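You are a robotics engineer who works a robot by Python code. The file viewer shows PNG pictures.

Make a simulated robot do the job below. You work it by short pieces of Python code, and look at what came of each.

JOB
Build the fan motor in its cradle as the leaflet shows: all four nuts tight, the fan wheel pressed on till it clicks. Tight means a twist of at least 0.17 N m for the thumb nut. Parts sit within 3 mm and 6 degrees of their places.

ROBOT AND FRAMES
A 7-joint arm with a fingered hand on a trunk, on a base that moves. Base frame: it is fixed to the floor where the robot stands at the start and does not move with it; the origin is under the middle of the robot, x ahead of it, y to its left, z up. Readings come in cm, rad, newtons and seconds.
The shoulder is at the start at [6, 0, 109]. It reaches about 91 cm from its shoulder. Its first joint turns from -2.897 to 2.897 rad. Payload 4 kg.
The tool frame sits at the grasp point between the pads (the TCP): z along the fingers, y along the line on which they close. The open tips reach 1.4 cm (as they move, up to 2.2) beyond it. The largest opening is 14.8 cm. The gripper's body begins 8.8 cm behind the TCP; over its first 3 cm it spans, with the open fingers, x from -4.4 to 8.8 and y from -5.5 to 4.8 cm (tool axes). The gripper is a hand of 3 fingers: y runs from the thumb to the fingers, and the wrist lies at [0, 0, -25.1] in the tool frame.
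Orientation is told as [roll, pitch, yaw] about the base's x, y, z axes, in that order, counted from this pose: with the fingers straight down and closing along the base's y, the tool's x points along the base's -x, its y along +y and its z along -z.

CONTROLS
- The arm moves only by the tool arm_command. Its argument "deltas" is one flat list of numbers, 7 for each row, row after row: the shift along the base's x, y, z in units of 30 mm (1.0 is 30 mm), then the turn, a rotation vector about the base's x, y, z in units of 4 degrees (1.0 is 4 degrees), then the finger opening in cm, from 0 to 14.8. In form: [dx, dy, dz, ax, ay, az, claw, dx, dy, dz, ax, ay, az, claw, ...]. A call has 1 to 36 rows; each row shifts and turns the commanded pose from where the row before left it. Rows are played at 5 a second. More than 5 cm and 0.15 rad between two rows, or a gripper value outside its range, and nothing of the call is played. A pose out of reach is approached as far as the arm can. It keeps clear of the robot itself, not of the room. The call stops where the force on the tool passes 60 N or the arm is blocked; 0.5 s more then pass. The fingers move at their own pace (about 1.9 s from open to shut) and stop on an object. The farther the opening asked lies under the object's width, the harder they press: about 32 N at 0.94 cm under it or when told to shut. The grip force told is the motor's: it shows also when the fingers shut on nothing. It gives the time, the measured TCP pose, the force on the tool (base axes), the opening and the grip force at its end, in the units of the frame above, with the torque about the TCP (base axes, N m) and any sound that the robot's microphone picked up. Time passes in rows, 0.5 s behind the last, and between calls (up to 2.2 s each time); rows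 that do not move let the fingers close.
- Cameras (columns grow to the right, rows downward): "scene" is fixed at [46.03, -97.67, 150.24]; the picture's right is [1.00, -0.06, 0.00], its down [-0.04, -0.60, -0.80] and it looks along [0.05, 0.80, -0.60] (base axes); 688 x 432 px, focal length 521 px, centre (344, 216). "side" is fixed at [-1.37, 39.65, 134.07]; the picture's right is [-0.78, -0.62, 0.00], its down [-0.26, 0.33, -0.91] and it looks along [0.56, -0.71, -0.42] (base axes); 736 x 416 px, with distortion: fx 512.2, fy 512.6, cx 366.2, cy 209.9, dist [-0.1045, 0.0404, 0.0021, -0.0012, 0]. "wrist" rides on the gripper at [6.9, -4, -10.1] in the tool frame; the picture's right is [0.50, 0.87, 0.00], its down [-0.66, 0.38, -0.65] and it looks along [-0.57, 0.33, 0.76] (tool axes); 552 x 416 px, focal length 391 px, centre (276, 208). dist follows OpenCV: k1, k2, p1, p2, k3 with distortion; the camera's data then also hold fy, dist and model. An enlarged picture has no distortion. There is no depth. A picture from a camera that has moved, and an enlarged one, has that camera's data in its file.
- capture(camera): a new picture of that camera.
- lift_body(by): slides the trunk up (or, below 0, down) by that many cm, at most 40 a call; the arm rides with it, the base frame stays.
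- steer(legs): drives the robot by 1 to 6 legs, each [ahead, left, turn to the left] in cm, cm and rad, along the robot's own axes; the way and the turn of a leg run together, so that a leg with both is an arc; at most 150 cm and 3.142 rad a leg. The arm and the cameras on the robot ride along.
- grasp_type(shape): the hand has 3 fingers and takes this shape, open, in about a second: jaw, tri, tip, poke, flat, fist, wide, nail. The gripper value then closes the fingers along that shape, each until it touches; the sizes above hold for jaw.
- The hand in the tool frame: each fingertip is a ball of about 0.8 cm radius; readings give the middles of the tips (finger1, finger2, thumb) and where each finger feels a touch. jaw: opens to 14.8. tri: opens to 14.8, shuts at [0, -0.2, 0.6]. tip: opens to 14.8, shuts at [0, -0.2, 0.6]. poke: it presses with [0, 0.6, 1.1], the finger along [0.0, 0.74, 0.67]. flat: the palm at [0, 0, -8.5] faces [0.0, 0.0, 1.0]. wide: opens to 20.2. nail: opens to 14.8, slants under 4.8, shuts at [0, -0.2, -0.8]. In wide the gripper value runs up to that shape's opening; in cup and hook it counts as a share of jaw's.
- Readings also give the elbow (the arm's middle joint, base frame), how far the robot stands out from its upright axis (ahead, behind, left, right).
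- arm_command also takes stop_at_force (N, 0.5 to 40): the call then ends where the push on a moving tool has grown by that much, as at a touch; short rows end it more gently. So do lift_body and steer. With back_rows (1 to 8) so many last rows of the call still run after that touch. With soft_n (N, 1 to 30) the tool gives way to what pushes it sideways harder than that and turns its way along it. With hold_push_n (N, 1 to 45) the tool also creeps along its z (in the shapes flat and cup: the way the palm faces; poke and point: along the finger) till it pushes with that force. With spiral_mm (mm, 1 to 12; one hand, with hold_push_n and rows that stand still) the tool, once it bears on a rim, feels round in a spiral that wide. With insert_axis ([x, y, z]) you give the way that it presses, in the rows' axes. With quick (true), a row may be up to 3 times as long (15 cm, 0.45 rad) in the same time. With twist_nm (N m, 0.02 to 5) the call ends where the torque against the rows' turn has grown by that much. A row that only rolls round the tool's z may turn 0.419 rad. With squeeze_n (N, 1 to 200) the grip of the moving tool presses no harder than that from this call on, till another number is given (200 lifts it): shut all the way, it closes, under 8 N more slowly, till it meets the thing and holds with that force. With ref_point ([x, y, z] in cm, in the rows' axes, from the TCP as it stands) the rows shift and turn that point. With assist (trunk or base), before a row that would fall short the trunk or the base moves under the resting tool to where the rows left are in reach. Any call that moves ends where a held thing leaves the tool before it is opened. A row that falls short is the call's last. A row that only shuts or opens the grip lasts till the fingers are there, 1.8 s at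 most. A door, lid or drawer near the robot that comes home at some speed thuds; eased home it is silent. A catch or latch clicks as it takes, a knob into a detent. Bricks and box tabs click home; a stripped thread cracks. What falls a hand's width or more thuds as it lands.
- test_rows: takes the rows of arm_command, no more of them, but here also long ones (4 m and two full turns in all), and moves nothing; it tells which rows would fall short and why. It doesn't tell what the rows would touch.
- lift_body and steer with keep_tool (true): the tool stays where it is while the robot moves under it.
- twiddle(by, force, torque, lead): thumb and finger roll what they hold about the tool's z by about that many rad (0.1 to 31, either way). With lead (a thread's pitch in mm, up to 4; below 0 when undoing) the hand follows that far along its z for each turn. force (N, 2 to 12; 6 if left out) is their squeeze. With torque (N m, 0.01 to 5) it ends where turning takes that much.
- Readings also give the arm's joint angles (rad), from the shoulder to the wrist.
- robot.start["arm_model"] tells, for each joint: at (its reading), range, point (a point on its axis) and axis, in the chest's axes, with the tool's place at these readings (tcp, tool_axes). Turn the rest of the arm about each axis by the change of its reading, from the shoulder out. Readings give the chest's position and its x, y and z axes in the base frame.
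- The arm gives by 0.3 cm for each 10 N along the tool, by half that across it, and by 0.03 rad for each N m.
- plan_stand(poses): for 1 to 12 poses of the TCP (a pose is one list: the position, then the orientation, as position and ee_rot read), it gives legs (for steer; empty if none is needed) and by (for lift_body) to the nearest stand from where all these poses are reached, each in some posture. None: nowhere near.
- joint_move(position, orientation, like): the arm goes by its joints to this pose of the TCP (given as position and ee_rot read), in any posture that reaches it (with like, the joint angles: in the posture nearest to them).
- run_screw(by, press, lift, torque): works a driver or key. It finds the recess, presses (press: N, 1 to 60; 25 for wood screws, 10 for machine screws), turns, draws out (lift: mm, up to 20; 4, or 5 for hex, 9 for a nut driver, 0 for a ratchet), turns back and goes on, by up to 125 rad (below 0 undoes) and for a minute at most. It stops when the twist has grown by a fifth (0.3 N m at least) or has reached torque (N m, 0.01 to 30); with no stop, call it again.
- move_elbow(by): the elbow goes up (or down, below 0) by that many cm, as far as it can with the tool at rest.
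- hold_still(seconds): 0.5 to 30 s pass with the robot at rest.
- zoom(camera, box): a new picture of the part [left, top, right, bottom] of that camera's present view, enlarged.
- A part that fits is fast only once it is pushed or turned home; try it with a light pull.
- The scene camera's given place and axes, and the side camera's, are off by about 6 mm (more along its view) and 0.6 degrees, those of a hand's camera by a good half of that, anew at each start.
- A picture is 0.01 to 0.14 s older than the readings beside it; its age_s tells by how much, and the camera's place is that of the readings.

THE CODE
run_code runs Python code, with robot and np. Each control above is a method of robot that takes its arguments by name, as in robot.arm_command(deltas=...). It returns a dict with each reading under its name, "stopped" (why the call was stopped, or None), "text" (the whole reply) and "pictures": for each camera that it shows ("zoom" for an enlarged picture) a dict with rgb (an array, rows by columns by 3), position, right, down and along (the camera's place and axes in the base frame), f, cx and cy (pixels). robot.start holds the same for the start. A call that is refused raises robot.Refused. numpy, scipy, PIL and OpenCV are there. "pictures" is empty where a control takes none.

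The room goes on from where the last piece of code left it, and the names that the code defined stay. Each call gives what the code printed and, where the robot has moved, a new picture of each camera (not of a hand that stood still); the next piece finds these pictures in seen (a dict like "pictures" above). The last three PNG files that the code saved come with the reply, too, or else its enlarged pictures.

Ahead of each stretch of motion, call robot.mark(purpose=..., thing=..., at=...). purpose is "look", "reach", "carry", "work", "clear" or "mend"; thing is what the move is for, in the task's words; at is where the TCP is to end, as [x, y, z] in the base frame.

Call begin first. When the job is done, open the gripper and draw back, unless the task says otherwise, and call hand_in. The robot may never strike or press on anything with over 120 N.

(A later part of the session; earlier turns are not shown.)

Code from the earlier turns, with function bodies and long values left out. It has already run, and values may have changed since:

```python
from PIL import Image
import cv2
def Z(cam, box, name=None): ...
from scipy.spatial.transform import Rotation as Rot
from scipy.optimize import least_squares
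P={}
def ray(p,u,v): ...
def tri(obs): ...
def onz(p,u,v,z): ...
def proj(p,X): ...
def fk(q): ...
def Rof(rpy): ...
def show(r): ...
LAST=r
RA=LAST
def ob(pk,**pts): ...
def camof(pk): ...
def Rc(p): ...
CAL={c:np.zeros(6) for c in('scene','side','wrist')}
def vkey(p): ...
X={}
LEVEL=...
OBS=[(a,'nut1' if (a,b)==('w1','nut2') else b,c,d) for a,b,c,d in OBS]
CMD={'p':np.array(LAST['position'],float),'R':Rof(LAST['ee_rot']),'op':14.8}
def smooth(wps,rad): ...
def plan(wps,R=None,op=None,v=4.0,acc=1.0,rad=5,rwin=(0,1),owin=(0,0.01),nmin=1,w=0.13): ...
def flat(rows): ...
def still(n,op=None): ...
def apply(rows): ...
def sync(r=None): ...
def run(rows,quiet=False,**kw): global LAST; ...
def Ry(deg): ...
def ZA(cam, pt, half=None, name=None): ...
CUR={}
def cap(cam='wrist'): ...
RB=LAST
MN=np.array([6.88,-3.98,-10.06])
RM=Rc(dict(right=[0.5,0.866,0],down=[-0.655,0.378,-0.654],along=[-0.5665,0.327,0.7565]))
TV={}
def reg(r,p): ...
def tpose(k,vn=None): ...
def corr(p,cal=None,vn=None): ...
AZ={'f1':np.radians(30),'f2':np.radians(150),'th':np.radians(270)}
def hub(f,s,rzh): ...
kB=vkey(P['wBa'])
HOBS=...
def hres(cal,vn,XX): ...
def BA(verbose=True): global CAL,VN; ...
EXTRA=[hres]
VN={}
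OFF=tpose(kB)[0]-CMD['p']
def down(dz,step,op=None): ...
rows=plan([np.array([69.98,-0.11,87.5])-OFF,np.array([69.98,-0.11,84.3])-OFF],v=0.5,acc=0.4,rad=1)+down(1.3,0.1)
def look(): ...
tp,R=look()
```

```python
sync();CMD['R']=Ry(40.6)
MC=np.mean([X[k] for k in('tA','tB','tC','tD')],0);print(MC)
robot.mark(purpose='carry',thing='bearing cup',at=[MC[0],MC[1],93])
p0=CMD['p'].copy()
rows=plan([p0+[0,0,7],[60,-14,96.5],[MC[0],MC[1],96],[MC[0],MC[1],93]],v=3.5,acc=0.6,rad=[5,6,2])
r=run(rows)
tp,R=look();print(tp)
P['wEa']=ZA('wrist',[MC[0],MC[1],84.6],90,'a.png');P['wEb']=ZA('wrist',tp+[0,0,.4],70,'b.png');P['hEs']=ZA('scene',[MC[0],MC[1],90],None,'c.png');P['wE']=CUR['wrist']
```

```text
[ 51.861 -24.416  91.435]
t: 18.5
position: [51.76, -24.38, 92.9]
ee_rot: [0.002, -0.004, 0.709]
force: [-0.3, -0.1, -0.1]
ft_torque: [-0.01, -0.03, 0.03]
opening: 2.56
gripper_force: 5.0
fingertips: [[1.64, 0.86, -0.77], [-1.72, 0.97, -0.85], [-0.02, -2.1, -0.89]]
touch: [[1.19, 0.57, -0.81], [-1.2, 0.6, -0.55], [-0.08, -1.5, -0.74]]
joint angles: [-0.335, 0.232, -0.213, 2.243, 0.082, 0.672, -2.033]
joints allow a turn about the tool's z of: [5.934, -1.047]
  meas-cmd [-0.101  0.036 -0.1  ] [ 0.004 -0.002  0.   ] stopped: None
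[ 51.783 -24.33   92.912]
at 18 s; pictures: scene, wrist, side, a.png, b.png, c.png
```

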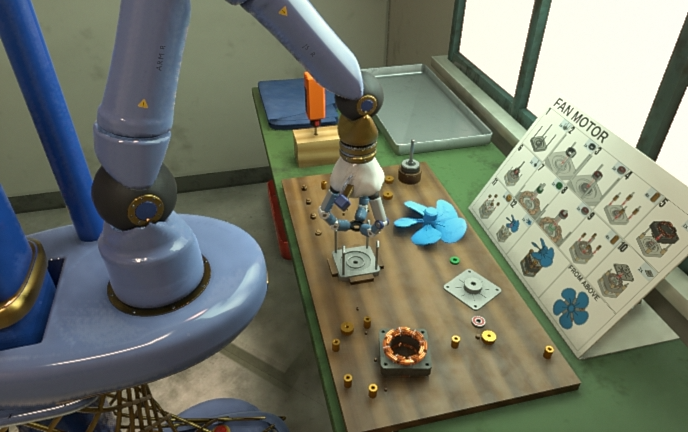

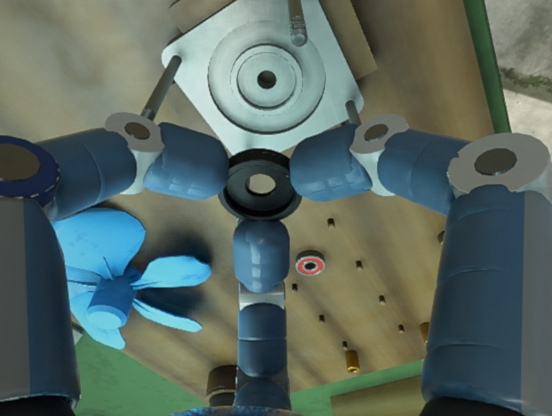

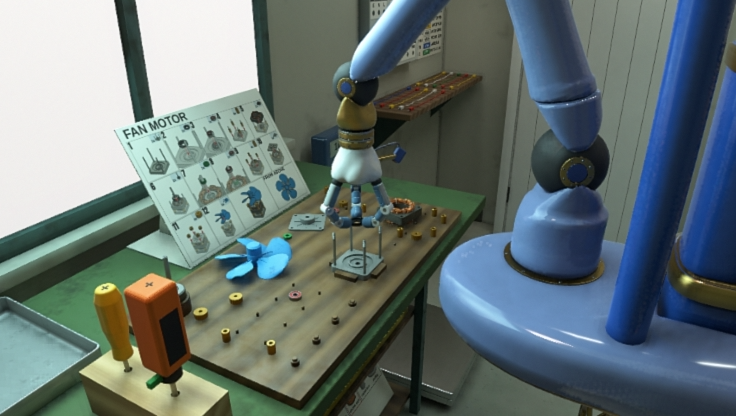

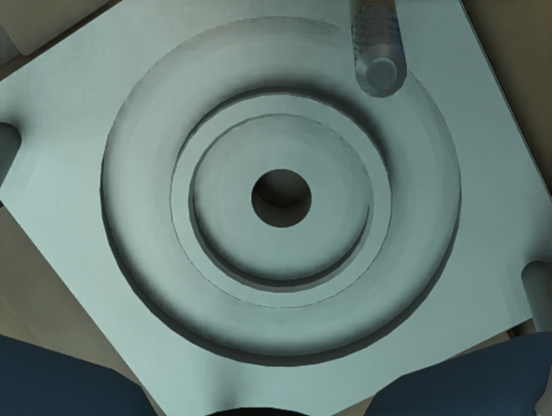

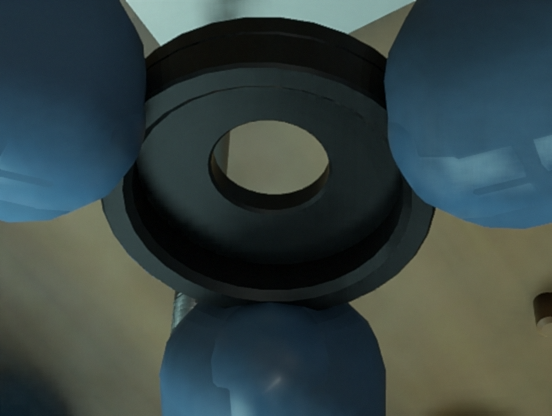

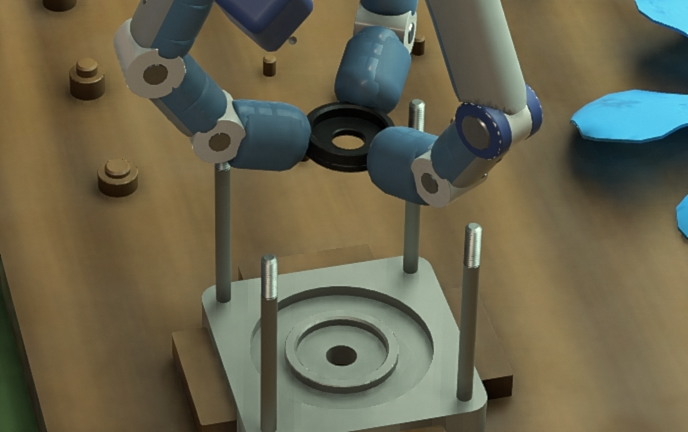

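```python
from scipy.ndimage import map_coordinates,gaussian_filter
def circ(C,r,R=np.eye(3),a0=0,a1=360,n=72):
    a=np.radians(np.linspace(a0,a1,n,endpoint=(a1-a0)%360!=0));return np.array(C)+(R@np.stack([r*np.cos(a),r*np.sin(a),0*a])).T
def edges(p,uv,win,pol=0):
    if 'g' not in p['_c']: p['_c']['g']=[gaussian_filter(np.sqrt(p['rgb'][...,c].astype(float)+4),1.0) for c in range(3)]
    t=np.gradient(uv,axis=0);t/=np.linalg.norm(t,axis=1)[:,None]+1e-9;nn=np.stack([t[:,1],-t[:,0]],1)
    s=np.arange(-win-1,win+1.01,0.25);G=[]
    for ch in p['_c']['g']:
        acc=0
        for dt in(-1.5,0,1.5):
            q=uv[:,None]+nn[:,None]*s[None,:,None]+t[:,None]*dt
            acc=acc+map_coordinates(ch,[q[...,1]-0.5,q[...,0]-0.5],order=1,mode='nearest')/3
        G.append(acc[:,8:]-acc[:,:-8])
    G=np.array(G);g=np.sqrt((G**2).sum(0));ss=s[4:-4]
    k=(g*np.exp(-0.5*(ss/win/1.2)**2)).argmax(1);m=g[np.arange(len(k)),k];H,W=p['rgb'].shape[:2]
    ok=(k>0)&(k<len(ss)-1)&(m>0.25)&(uv[:,0]>2)&(uv[:,0]<W-2)&(uv[:,1]>2)&(uv[:,1]<H-2)
    return uv+nn*ss[k][:,None],nn,ok
def efit(model,x0,sig,wins=(8,5,3,2),name=None):
    # model(x) -> list of (picture, 3D curve)
    x0=np.array(x0,float);x=x0.copy();sig=np.array(sig,float)
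    for p,_ in model(x): p.setdefault('_c',{})
    for win in wins:
        E=[edges(p,proj(p,c),win) for p,c in model(x)]
        def res(x):
            return np.concatenate([((proj(p,c)-e)*n).sum(1)[ok] for (p,c),(e,n,ok) in zip(model(x),E)]+[(x-x0)/sig])
        s=least_squares(res,x,loss='cauchy',f_scale=max(0.7,win/4),x_scale=np.minimum(sig,0.1));x=s.x
    e=s.fun[:-len(x)];print('  fit n',len(e),'inliers',(abs(e)<1).sum(),'med',np.round(np.median(abs(e)),2))
    if name: overlay(model(x),name)
    return x
def overlay(curves,name):
    ims={}
    for p,c in curves:
        im=ims.setdefault(id(p['rgb']),(255*(p['rgb']/255.)**0.7).astype(np.uint8).copy())
        for u,v in proj(p,c): cv2.circle(im,(int((u-0.5)*16),int((v-0.5)*16)),14,(255,0,255),-1,cv2.LINE_AA,4)
    L=list(ims.values());H=max(i.shape[0] for i in L)
    Image.fromarray(np.hstack([np.pad(i,((0,H-i.shape[0]),(0,0),(0,0))) for i in L])).save(name)
ob('wEa',hole=(281,198),tD=(381,74));ob('wCa',cup=(275.5,202));ob('hEs',tC=(473,226),tD=(269,258),hole=(341,355),tB=(418,102))
OBS=[o for o in OBS if o[:2] not in(('d3','cup'),)]
BA(False);print(X['cup'],X['hole'])
c=corr(P['wCa']);c2=corr(P['wBa'])
# cup on the board: outer top, inner chamfer, bottom outer (near arc), hole
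def m(x):
    o=[]
    for q in(c,c2): o+=[(q,circ(x[:3],x[3])),(q,circ([x[0],x[1],x[2]-x[4]],x[3],a0=200,a1=300,n=30)),(q,circ([x[0],x[1],x[2]-x[5]],x[6],a0=170,a1=330,n=30))]
    return o
x=efit(m,list(X['cup'])+[1.375,0.7,0.5,0.5],[.3]*7,name='a.png');print(x)
```

```text
rms 0.5157341512157418
  big ('d2', 'nut4', 81.0, 126.0) [-0.669  2.851]
scene [-0.636  0.228 -0.095] [ 0.264 -0.173 -0.367] sd [0.12  0.21  0.181] [0.055 0.064 0.055]
side [-0.153  0.295  0.197] [0.069 0.064 0.116] sd [0.144 0.226 0.151] [0.042 0.083 0.04 ]
wrist [ 0.459 -0.087 -0.274] [ 0.093 -0.075  0.197] sd [0.022 0.164 0.185] [0.056 0.055 0.063]
[69.837 -0.515 84.37 ] [ 51.747 -24.502  84.125]
  fit n 130 inliers 100 med 0.45
[69.903 -0.327 84.044  1.441  0.514  0.881  0.358]
at 18 s; pictures: a.png
```

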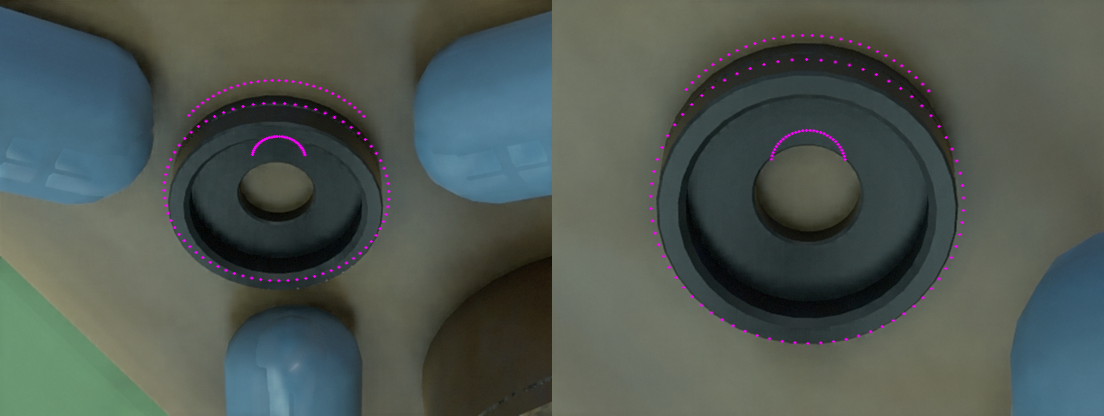

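```python
def az(p,C): d=p['position']-np.array(C);return np.degrees(np.arctan2(d[1],d[0]))
def near(p,C,r,R=np.eye(3),w=70,n=20): a=az(p,C);return (p,circ(C,r,R,a-w,a+w,n))
def far(p,C,r,R=np.eye(3),w=70,n=20): a=az(p,C)+180;return (p,circ(C,r,R,a-w,a+w,n))
def sides(p,C0,C1,r,n=10,which=(1,-1)):
    C0=np.array(C0);C1=np.array(C1);t=np.cross(C1-C0,p['position']-C0);t/=np.linalg.norm(t)
    ax=(C1-C0)/np.linalg.norm(C1-C0);d=p['position']-C0;d=d-ax*(d@ax);D=np.linalg.norm(d);s=r/D
    return [(p,C0+np.linspace(0,1,n)[:,None]*(C1-C0)+k*r*t*np.sqrt(1-s*s)+r*s*d/D) for k in which]
ez=np.array([0,0,1.])
for n,pks in(('sp3',('s4','d2')),('sp4',('s4','d2')),('sp5',('s4','d2')),('sp1',('s1','d3'))):
    pc=[corr(P[k]) for k in pks]
    def m(x):
        o=[]
        for q in pc: o+=[(q,circ(x[:3],x[3],n=36)),near(q,x[:3]-x[4]*ez,x[3]),(q,circ(x[:3],x[5],n=24))]+sides(q,x[:3]-.2*ez,x[:3]-(x[4]-.2)*ez,x[3])
        return o
    x=efit(m,list(X[n])+[.56,1.8,.28],[.3]*6,wins=(5,3,2),name='a.png' if n=='sp4' else None);print(n,x,x[:3]-X[n])
for n,pks in(('nut3',('s4','d2')),('nut2',('s1','d3'))):
    pc=[corr(P[k]) for k in pks]
    def m(x):
        o=[]
        for q in pc: o+=[(q,circ(x[:3],x[3],n=36)),near(q,x[:3]-x[4]*ez,x[3]),(q,circ(x[:3],x[5],n=24))]
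        return o
    x=efit(m,list(X[n])+[1.0,1.0,.26],[.3]*6,wins=(5,3,2),name='b.png' if n=='nut3' else None);print(n,x,x[:3]-X[n])
pc=[corr(P[k]) for k in('s3','d1')]
def m(x):
    o=[]
    for q in pc: o+=[(q,circ([x[0],x[1],x[2]],.48,n=24)),(q,circ([x[0],x[1],x[3]],x[4])),(q,circ([x[0],x[1],x[3]],x[5])),(q,circ([x[0],x[1],x[6]],x[7])),far(q,[x[0],x[1],x[2]],x[4]),far(q,[x[0],x[1],x[2]],x[7]),near(q,[x[0],x[1],x[2]],x[5])]
    return o
h=X['hole'];x=efit(m,[h[0],h[1],h[2],h[2]+.25,1.43,1.75,h[2]+.38,2.88],[.3]*8,wins=(4,3,2),name='c.png');print(x,X['tA'])
```

```text
fit n 200 inliers 195 med 0.26
sp3 [ 52.608 -39.601  85.073   0.601   1.758   0.262] [ 0.017 -0.034 -0.032]
  fit n 199 inliers 187 med 0.29
sp4 [ 47.202 -44.077  85.071   0.6     1.748   0.268] [ 0.011 -0.023 -0.031]
  fit n 199 inliers 182 med 0.26
sp5 [ 48.705 -50.813  85.079   0.601   1.755   0.294] [ 0.016 -0.02  -0.024]
  fit n 197 inliers 188 med 0.23
sp1 [46.356  2.1   85.078  0.604  1.754  0.285] [ 0.015  0.    -0.028]
  fit n 160 inliers 158 med 0.24
nut3 [ 49.203 -40.659  84.595   1.074   0.984   0.269] [ 0.022 -0.007 -0.031]
  fit n 160 inliers 160 med 0.03
nut2 [60.531 -2.74  84.59   1.07   0.991  0.262] [ 0.004 -0.005 -0.034]
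  fit n 532 inliers 484 med 0.23
[ 51.757 -24.508  84.106  84.389   1.432   1.763  84.501   2.892] [ 48.142 -21.99   91.302]
at 18 s; pictures: a.png, b.png, c.png
```

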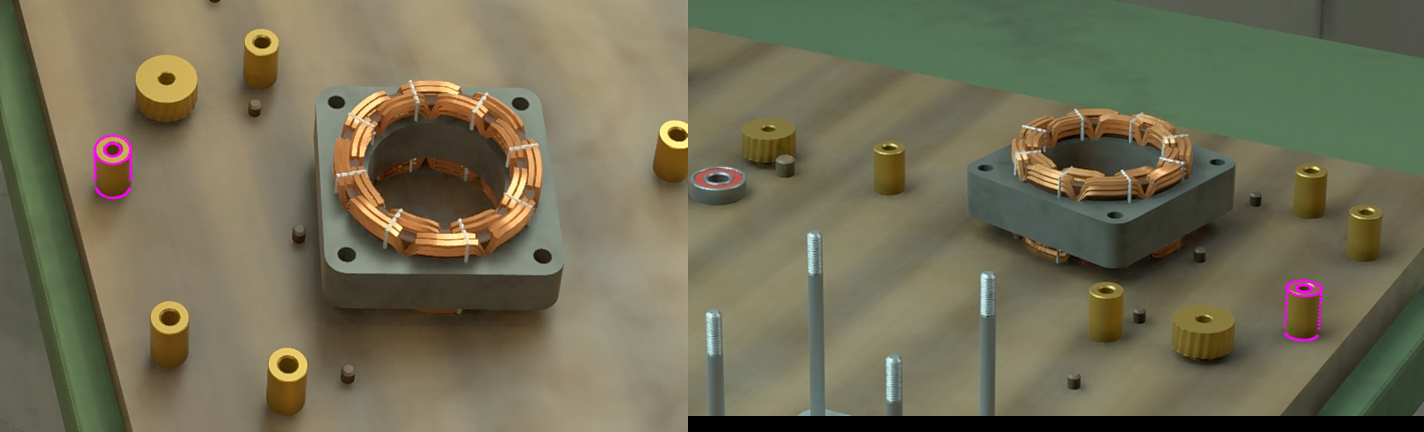

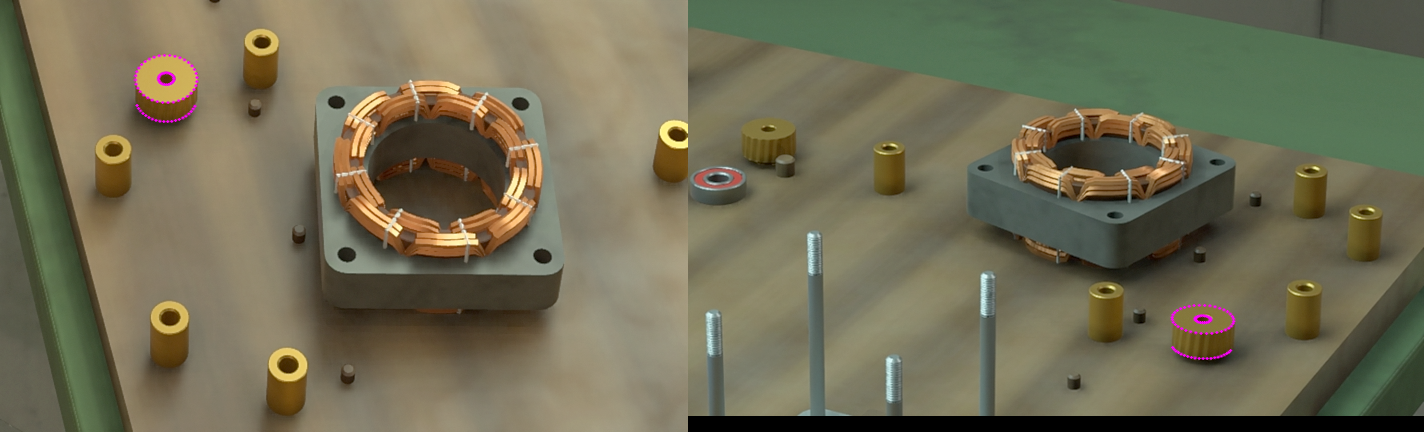

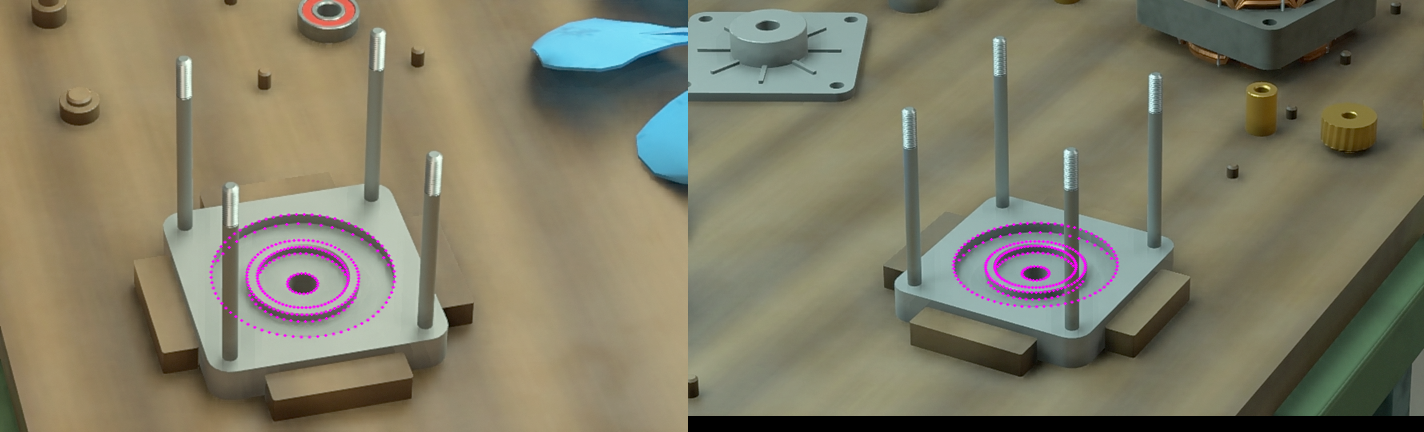

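```python
ZB=83.76
EXTRA=[hres,lambda cal,vn,XX:[(XX['sp3'][2]-ZB-1.8)/0.02,(XX['cup'][2]-ZB-0.7)/0.05]]
BA();print(hres(CAL,VN,X))
c=corr(P['wCa']);c2=corr(P['wBa']);c3=corr(P['s2'])
for q in(c,c2,c3):
    def m(x): return [(q,circ([x[0],x[1],ZB+x[2]],x[3])),near(q,[x[0],x[1],ZB],x[3],w=50),far(q,[x[0],x[1],ZB],x[4]),far(q,[x[0],x[1],ZB+x[5]],x[4])]
    x=efit(m,list(X['cup'][:2])+[.7,1.39,0.5,.2],[.3]*6,name='a.png' if q is c else 'b.png');print(x)
```

```text
rms 0.5560032090602491
  big ('s2', 'rotor', 286.0, 31.0) [ 1.33  -2.207]
  big ('d2', 'nut4', 81.0, 126.0) [-0.707  2.963]
scene [-0.579 -0.163 -0.159] [ 0.241 -0.182 -0.342] sd [0.119 0.103 0.14 ] [0.054 0.064 0.055]
side [-0.221 -0.064  0.208] [0.078 0.075 0.119] sd [0.143 0.083 0.126] [0.042 0.083 0.04 ]
wrist [ 0.468  0.226 -0.452] [ 0.074 -0.086  0.187] sd [0.022 0.044 0.078] [0.056 0.055 0.064]
[  7.87 -32.92 121.59] [-0.002 -0.04   0.006] [ 0.473  0.652 -1.228]
[ 27.33 -67.26 121.56] [-0.01   0.019  0.028] [ 0.531 -0.141 -0.015]
[ 49.16 -31.82 102.95] [0.039 0.022 0.007] [0.011 0.058 0.091]
[67.31 -7.41 93.8 ] [0.007 0.022 0.018] [-0.015  0.004  0.001]
[67.52 -7.67 98.97] [-0.031 -0.025 -0.059] [-0.165 -0.623  0.478]
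Bd [ 4.831 -1.58   0.947] [0.036 0.077 0.068]
Bm [ 6.387 -4.561  1.005] [0.037 0.068 0.062]
brg1 [ 53.733 -10.009  84.433] [0.04  0.048 0.031]
brg2 [ 71.236 -39.89   84.432] [0.053 0.056 0.031]
cup [69.902 -0.303 84.584] [0.042 0.081 0.067]
fan [ 67.961 -13.362  87.958] [0.049 0.051 0.041]
green [ 70.715 -24.434  84.363] [0.048 0.049 0.036]
hole [ 51.782 -24.472  84.561] [0.037 0.042 0.032]
lh1 [ 72.833 -27.68   84.155] [0.051 0.052 0.032]
lh2 [ 67.891 -31.451  84.155] [0.049 0.051 0.031]
lh3 [ 71.648 -36.378  84.161] [0.053 0.054 0.031]
lh4 [ 76.591 -32.591  84.156] [0.056 0.055 0.032]
lid [ 72.238 -32.032  85.33 ] [0.057 0.054 0.039]
nut1 [61.584  3.614 85.059] [0.041 0.049 0.029]
nut2 [60.549 -2.757 85.056] [0.039 0.048 0.029]
nut3 [ 49.222 -40.592  85.059] [0.045 0.05  0.028]
nut4 [ 71.861 -43.65   85.063] [0.057 0.059 0.029]
rotor [66.698  5.235 94.052] [0.042 0.053 0.04 ]
sp1 [46.389  2.075 85.541] [0.046 0.047 0.026]
sp2 [53.823  4.548 85.54 ] [0.044 0.047 0.026]
sp3 [ 52.623 -39.511  85.544] [0.045 0.049 0.022]
sp4 [ 47.233 -43.987  85.538] [0.048 0.052 0.025]
sp5 [ 48.728 -50.716  85.54 ] [0.051 0.057 0.026]
sp6 [ 52.252 -52.613  85.542] [0.053 0.059 0.026]
sp7 [ 66.262 -44.324  85.539] [0.053 0.057 0.025]
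sp8 [ 80.333 -47.116  85.54 ] [0.068 0.065 0.026]
st1 [ 54.803 -43.145  86.465] [0.048 0.054 0.03 ]
st2 [ 60.988 -43.544  86.461] [0.051 0.059 0.03 ]
st3 [ 60.604 -49.723  86.464] [0.056 0.061 0.031]
st4 [ 54.417 -49.347  86.464] [0.052 0.058 0.03 ]
tA [ 48.187 -21.964  91.723] [0.039 0.042 0.029]
tB [ 54.296 -20.855  91.721] [0.037 0.045 0.029]
tC [ 55.398 -26.937  91.721] [0.038 0.044 0.029]
tD [ 49.304 -28.07   91.72 ] [0.037 0.042 0.029]
[-1.122  2.323 -0.199 -1.353  0.425  0.367  0.162  0.884  0.784  1.072 -0.539 -1.112 -0.2   -0.041 -0.129  0.078 -0.225  2.202  1.106  1.516  1.621
  0.318]
  fit n 95 inliers 77 med 0.5
[69.914 -0.211  0.476  1.436  0.564  0.048]
  fit n 81 inliers 67 med 0.28
[69.926 -0.208  0.385  1.43   0.482  0.21 ]
  fit n 132 inliers 129 med 0.05
[70.028  0.038  0.59   1.395  0.484  0.005]
at 18 s; pictures: a.png, b.png
```

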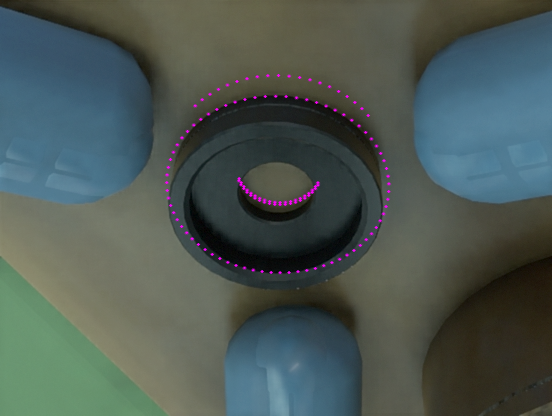

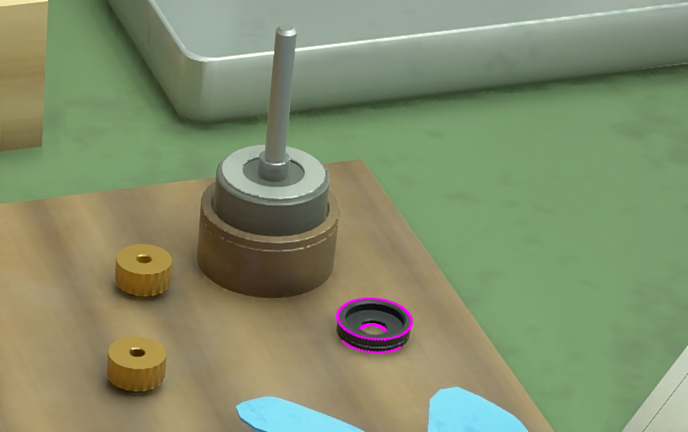

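```python
def setob(pk,n,uv):
    global OBS
    OBS=[o for o in OBS if o[:2]!=(pk,n)];OBS.append((pk,n,float(uv[0]),float(uv[1])))
for k,uv in(('wCa',(275.5,212)),('wBa',(255,215)),('s2',(374,318))):
    q=corr(P[k]);g=onz(q,*uv,ZB+.6)
    def m(x): return [(q,circ([x[0],x[1],x[6]+x[2]],x[3])),near(q,[x[0],x[1],x[6]],x[3],w=50),far(q,[x[0],x[1],x[6]],x[4]),far(q,[x[0],x[1],x[6]+x[5]],x[4])]
    x=efit(m,list(g[:2])+[.6,1.39,0.5,.2,ZB],[.3]*6+[.001],wins=(5,3,2),name='a.png' if k=='wCa' else None);print(x)
    setob(k,'cup',proj(q,[x[0],x[1],ZB+x[2]]))
OBS=[o for o in OBS if o[:2]!=('hBs','cup')]
EXTRA=[hres,lambda cal,vn,XX:[(XX['sp3'][2]-ZB-1.8)/0.02,(XX['cup'][2]-ZB-0.6)/0.02]]
BA(False);print(X['cup'],X['hole'])
P['hEd']=ZA('side',[MC[0],MC[1],89.5],None)
kE=vkey(P['wEa']);tp,R=tpose(kE)
pc=[corr(P[k]) for k in('wEb','hEs','hEd')]
def cupm(x,pc):
    Rr=Rot.from_rotvec([x[3],x[4],0]).as_matrix();C=np.array(x[:3]);n=Rr[:,2];o=[]
    for q in pc: o+=[near(q,C+.6*n,1.39,Rr,40),far(q,C+.6*n,1.39,Rr,80),near(q,C,1.39,Rr,40),far(q,C,.5,Rr,80),near(q,C+.2*n,.5,Rr,60),far(q,C+.2*n,.5,Rr,80)]
    return o
x=efit(lambda x:cupm(x,pc),list(tp+[0,0,.05])+[0,0],[.3]*3+[.05]*2,wins=(10,6,3,2),name='b.png');print(x,x[:3]-tp,tp)
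```

```text
fit n 118 inliers 118 med 0.09
[70.028  0.016  0.59   1.401  0.49   0.202 83.76 ]
  fit n 127 inliers 109 med 0.31
[69.957 -0.141  0.696  1.37   0.518  0.209 83.76 ]
  fit n 131 inliers 127 med 0.17
[70.029  0.035  0.594  1.394  0.489  0.19  83.76 ]
rms 0.555916287005939
  big ('s2', 'rotor', 286.0, 31.0) [ 1.219 -2.221]
  big ('d2', 'nut4', 81.0, 126.0) [-0.705  2.97 ]
scene [-0.619 -0.153 -0.163] [ 0.252 -0.155 -0.363] sd [0.12  0.103 0.138] [0.054 0.065 0.055]
side [-0.217 -0.078  0.161] [0.072 0.066 0.127] sd [0.143 0.083 0.126] [0.042 0.083 0.04 ]
wrist [ 0.469  0.21  -0.443] [ 0.045 -0.084  0.186] sd [0.022 0.043 0.075] [0.055 0.055 0.064]
[69.992 -0.064 84.371] [ 51.789 -24.461  84.564]
  fit n 319 inliers 291 med 0.35
[ 51.827 -24.489  92.976  -0.049   0.058] [-0.003 -0.192  0.052] [ 51.83  -24.297  92.924]
at 18 s; pictures: a.png, b.png
```

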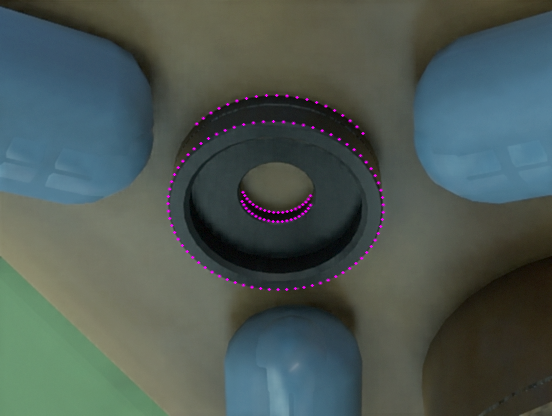

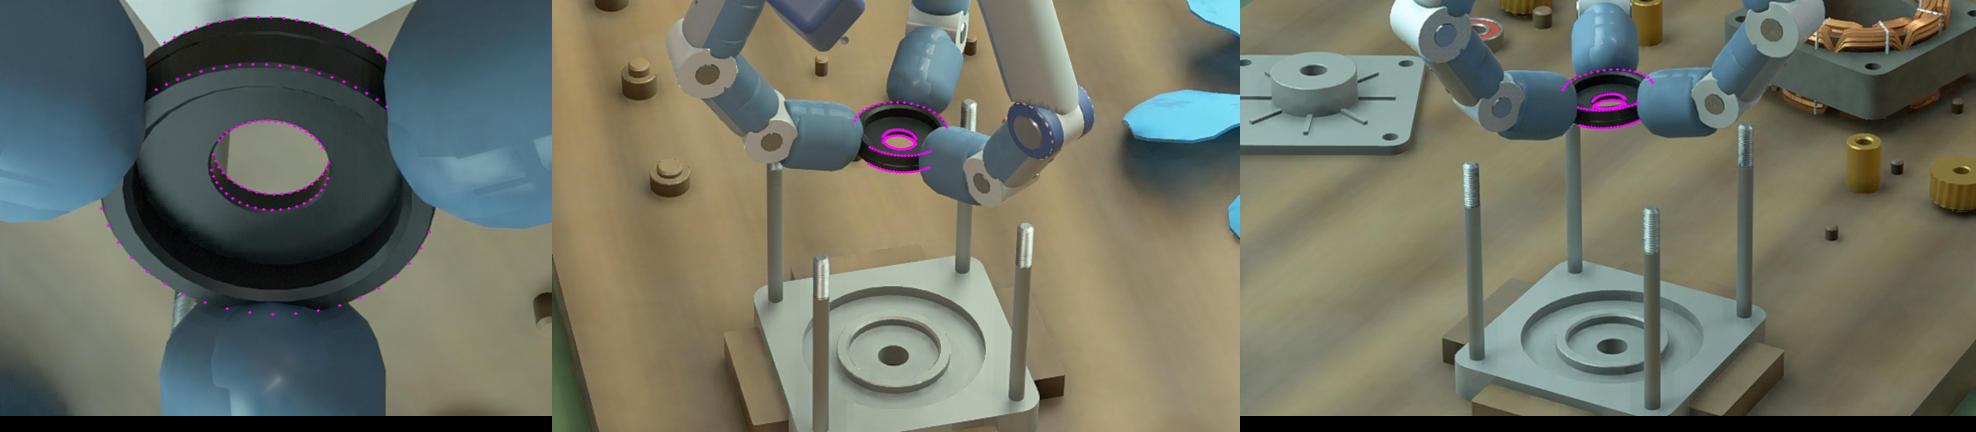

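```python
pc=[corr(P[k]) for k in('s3','d1')]
def seatm(x,pc):
    o=[]
    for q in pc: o+=[(q,circ([x[0],x[1],x[2]],.48,n=24)),(q,circ([x[0],x[1],x[2]+.29],1.432)),(q,circ([x[0],x[1],x[2]+.29],1.763)),(q,circ([x[0],x[1],x[2]+.4],2.892)),far(q,[x[0],x[1],x[2]],1.432),far(q,[x[0],x[1],x[2]],2.892),near(q,[x[0],x[1],x[2]],1.763)]
    return o
SEAT=efit(lambda x:seatm(x,pc),X['hole'],[.3]*3,wins=(4,3,2));print(SEAT)
robot.mark(purpose='carry',thing='bearing cup',at=[SEAT[0],SEAT[1]+.18,85.3])
rows=plan([CMD['p']+[-0.02,0.02,-1.2]],R=Ry(40.0),v=0.4,acc=0.4)+down(1.6,0.2)+down(4.8,0.48)
r=run(rows,stop_at_force=3)
tp,R=look();print(tp)
P['wFa']=ZA('wrist',tp+[0,0,.2],70,'a.png');P['hFs']=ZA('scene',tp+[0,0,1],None,'b.png');P['hFd']=ZA('side',tp+[0,0,1],None,'c.png')
```

```text
fit n 543 inliers 496 med 0.24
[ 51.802 -24.467  84.541]
t: 23.2
position: [51.82, -24.32, 85.36]
ee_rot: [0.001, -0.005, 0.699]
force: [-0.6, 0.5, 0.3]
ft_torque: [0.01, 0.02, -0.01]
opening: 2.38
gripper_force: 3.8
fingertips: [[1.62, 0.88, -0.81], [-1.61, 0.91, -0.81], [0.04, -1.96, -0.95]]
touch: [[1.26, 0.51, -0.51], [-1.18, 0.64, -0.06], [0.03, -1.43, -0.62]]
joint angles: [-0.274, 0.428, -0.152, 2.283, 0.152, 0.438, -2.087]
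joints allow a turn about the tool's z of: [6.109, -2.094]
  meas-cmd [-0.021  0.076 -0.04 ] [ 0.004 -0.003  0.001] stopped: None
[ 51.892 -24.335  85.356]
at 23 s; pictures: scene, wrist, side, a.png, b.png, c.png
```

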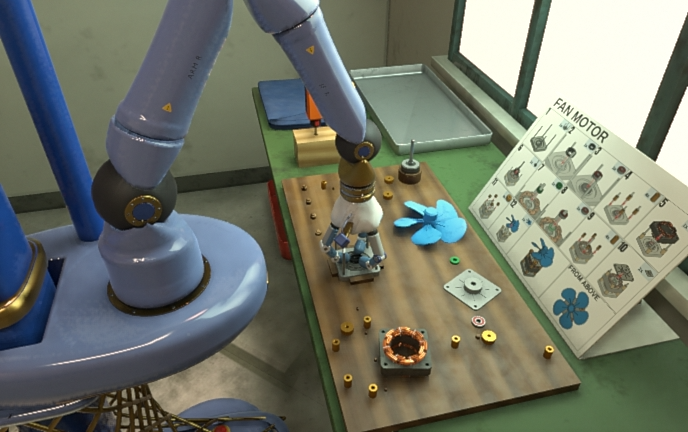

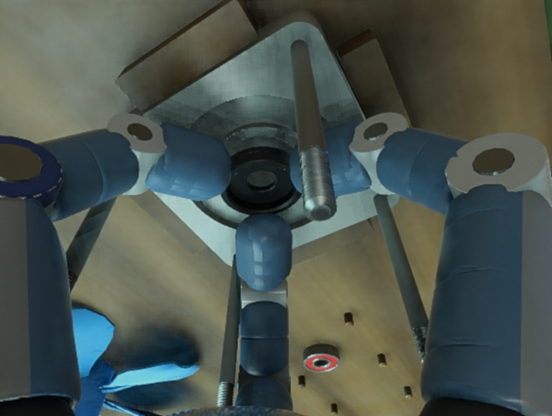

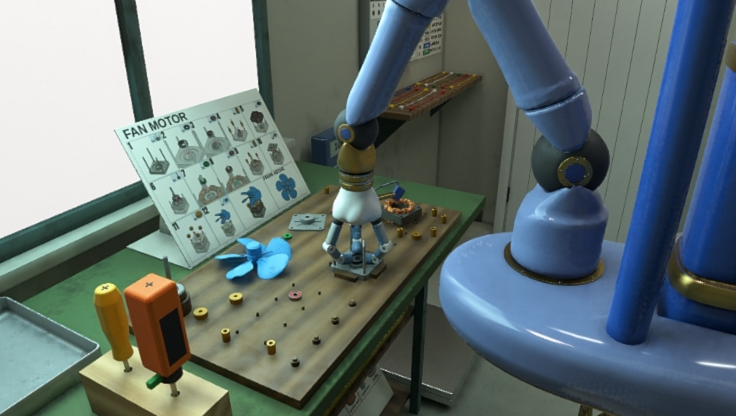

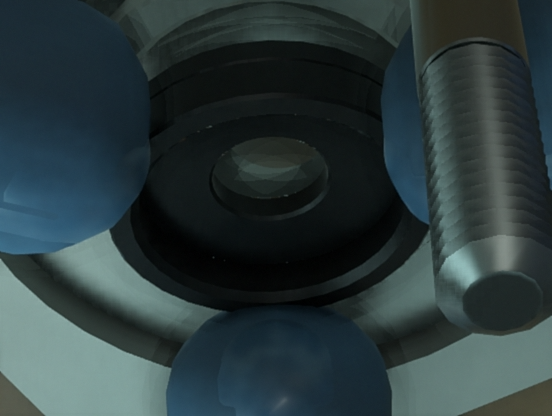

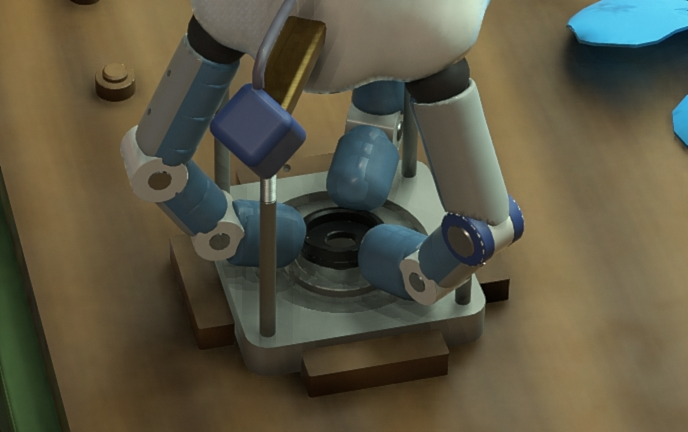

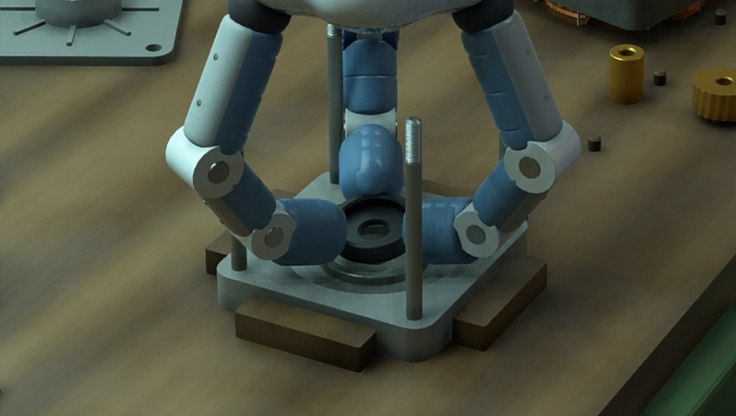

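```python
kF=vkey(P['wFa']);tp,R=tpose(kF)
pc=[corr(P[k]) for k in('wFa','hFs','hFd')]
for q in pc:q['_c']={}
def shifted(q,d):
    q2=dict(q);q2['position']=q['position']+np.array(d);return q2
def cupm(x,pc):
    Rr=Rot.from_rotvec([x[3],x[4],0]).as_matrix();C=np.array(x[:3]);n=Rr[:,2];o=[]
    for i,q in enumerate(pc):
        if i==0: q=shifted(q,x[5:8])
        o+=[near(q,C+.6*n,1.4,Rr,40),far(q,C+.6*n,1.4,Rr,80),near(q,C,1.4,Rr,40),far(q,C,.49,Rr,80),near(q,C+.2*n,.49,Rr,60),far(q,C+.2*n,.49,Rr,80)]
    return o
for t0 in([-.12,.1],[-.17,.08],[-.1,.05]):
    x=efit(lambda x:cupm(x,pc),list(tp+[0,-.19,-.1])+t0+[0,0,0],[.3]*3+[.1]*2+[.03]*3,wins=(12,8,5,3,2),name='b.png');print(x,x[:3]-tp,tp)
```

```text
fit n 330 inliers 296 med 0.27
[ 51.912 -24.609  85.269  -0.194  -0.014   0.007  -0.131   0.217] [ 0.021 -0.274 -0.087] [ 51.892 -24.335  85.356]
  fit n 329 inliers 294 med 0.26
[ 51.913 -24.609  85.268  -0.194  -0.014   0.007  -0.131   0.216] [ 0.021 -0.274 -0.088] [ 51.892 -24.335  85.356]
  fit n 329 inliers 294 med 0.26
[ 51.913 -24.609  85.268  -0.194  -0.014   0.008  -0.13    0.216] [ 0.021 -0.274 -0.088] [ 51.892 -24.335  85.356]
at 23 s; pictures: b.png
```

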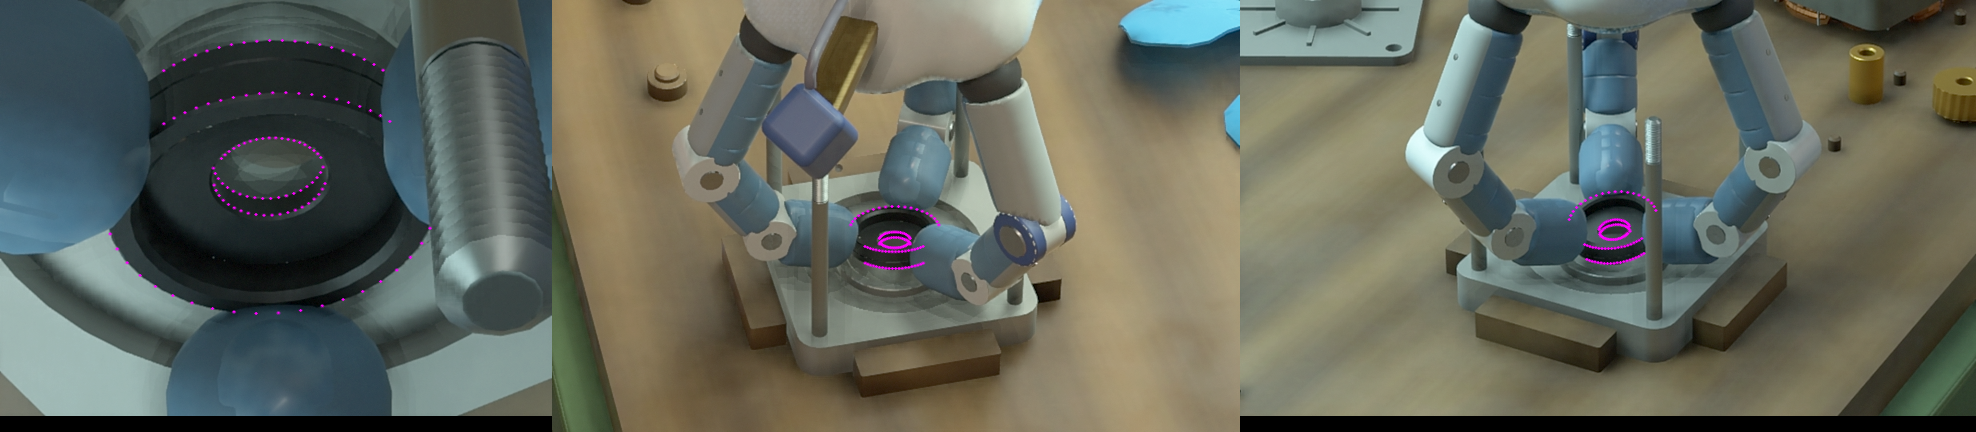

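```python
robot.mark(purpose='carry',thing='bearing cup',at=[51.78,-24.18,84.9])
rows=[[-0.11/3,0.15/3,0,0,0,0,0]]+still(1)+down(0.8,0.1)
r=run(rows,stop_at_force=2.5)
tp,R=look();print(tp)
P['wGa']=ZA('wrist',tp+[0,0,.2],70,'a.png');P['hGs']=ZA('scene',tp+[0,0,1],None);P['hGd']=ZA('side',tp+[0,0,1],None)
pc=[corr(P[k]) for k in('wGa','hGs','hGd')]
for q in pc:q['_c']={}
x=efit(lambda x:cupm(x,pc),list(tp+[0,-.25,-.15])+[-.15,0]+[0,-.13,.2],[.3]*3+[.1]*2+[.03]*3,wins=(12,8,5,3,2),name='b.png');print(x,x[:3]-SEAT)
```

```text
t: 24.9
position: [51.74, -24.17, 85.25]
ee_rot: [0.001, -0.005, 0.699]
force: [0.6, -0.4, 0.2]
ft_torque: [0.0, -0.03, -0.03]
opening: 2.34
gripper_force: 4.8
fingertips: [[1.57, 0.85, -0.75], [-1.61, 0.84, -0.92], [0.0, -2.1, -0.97]]
touch: [[1.35, 0.57, -0.21], [-1.15, 0.6, -0.21], [0.08, -1.51, -0.45]]
joint angles: [-0.276, 0.431, -0.148, 2.285, 0.154, 0.433, -2.082]
joints allow a turn about the tool's z of: [6.109, -2.094]
stopped in row 6: the force on the tool changed by as much as was asked; the commanded pose now lies on the row's line, as far along as the tool got
  meas-cmd [0.009 0.076 0.65 ] [ 0.004 -0.003  0.001] stopped: stopped in row 6: the force on the tool changed by as much as was asked; the commanded pose now lies on the row's line, as far along as the tool got
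[ 51.761 -24.163  85.252]
  fit n 275 inliers 242 med 0.36
[ 51.84  -24.375  84.914  -0.123  -0.056  -0.166  -0.396   0.562] [0.038 0.093 0.372]
at 25 s; pictures: scene, wrist, side, a.png, b.png
```

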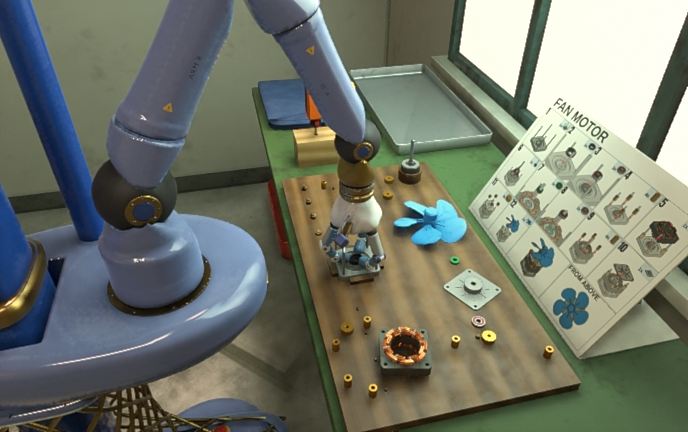

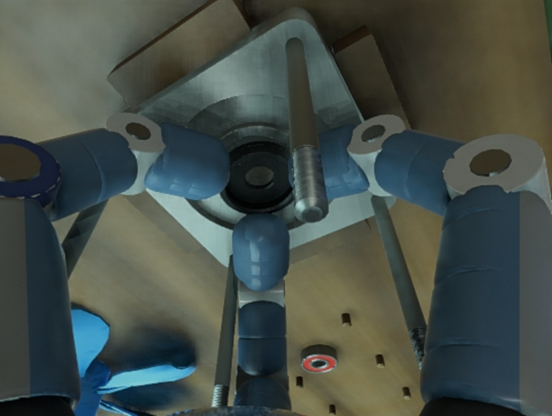

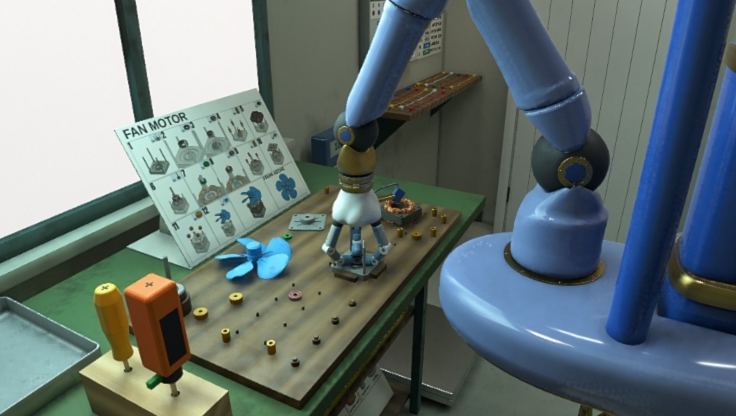

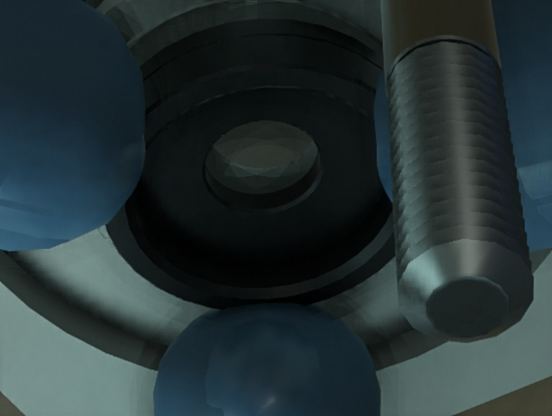

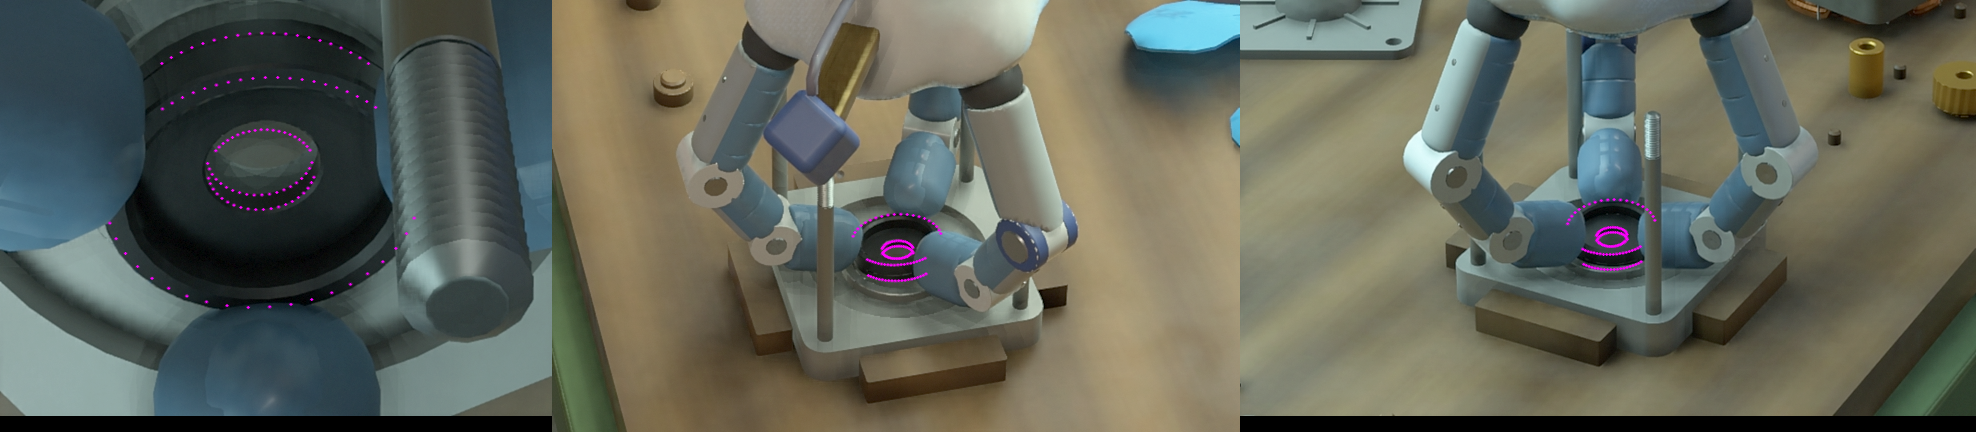

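```python
def bright(p,box=None,sc=1,g=0.55):
    im=(255*(p['rgb']/255.)**g).astype(np.uint8)
    if box: im=im[box[1]:box[3],box[0]:box[2]]
    return cv2.resize(im,None,fx=sc,fy=sc,interpolation=cv2.INTER_CUBIC)
Image.fromarray(bright(P['wGa'],None,2,0.5)).save('a.png')
Image.fromarray(np.hstack([bright(P['hGs'],[260,180,430,320],4),bright(P['hGd'],[290,165,460,305],4)])).save('b.png')
def cupm2(x,pc):
    Rr=Rot.from_rotvec([x[3],x[4],0]).as_matrix();C=np.array(x[:3]);n=Rr[:,2];o=[]
    for i,q in enumerate(pc):
        if i==0: q=shifted(q,x[5:8])
        o+=[near(q,C+.6*n,1.39,Rr,30),far(q,C+.6*n,1.39,Rr,75 if i==0 else 40),near(q,C,1.39,Rr,30),far(q,C,.49,Rr,80),near(q,C+.2*n,.49,Rr,60),far(q,C+.2*n,.49,Rr,80)]
    return o
x=efit(lambda x:cupm2(x,pc),[51.84,-24.52,85.0,-.15,-.06,0,-.1,.15],[.3]*3+[.1]*2+[.01]*3,wins=(8,5,3,2),name='c.png');print(x,x[:3]-SEAT)
```

```text
fit n 330 inliers 312 med 0.25
[ 51.837 -24.37   84.921  -0.101  -0.084   0.023   0.027   0.015] [0.034 0.097 0.38 ]
at 25 s; pictures: a.png, b.png, c.png
```

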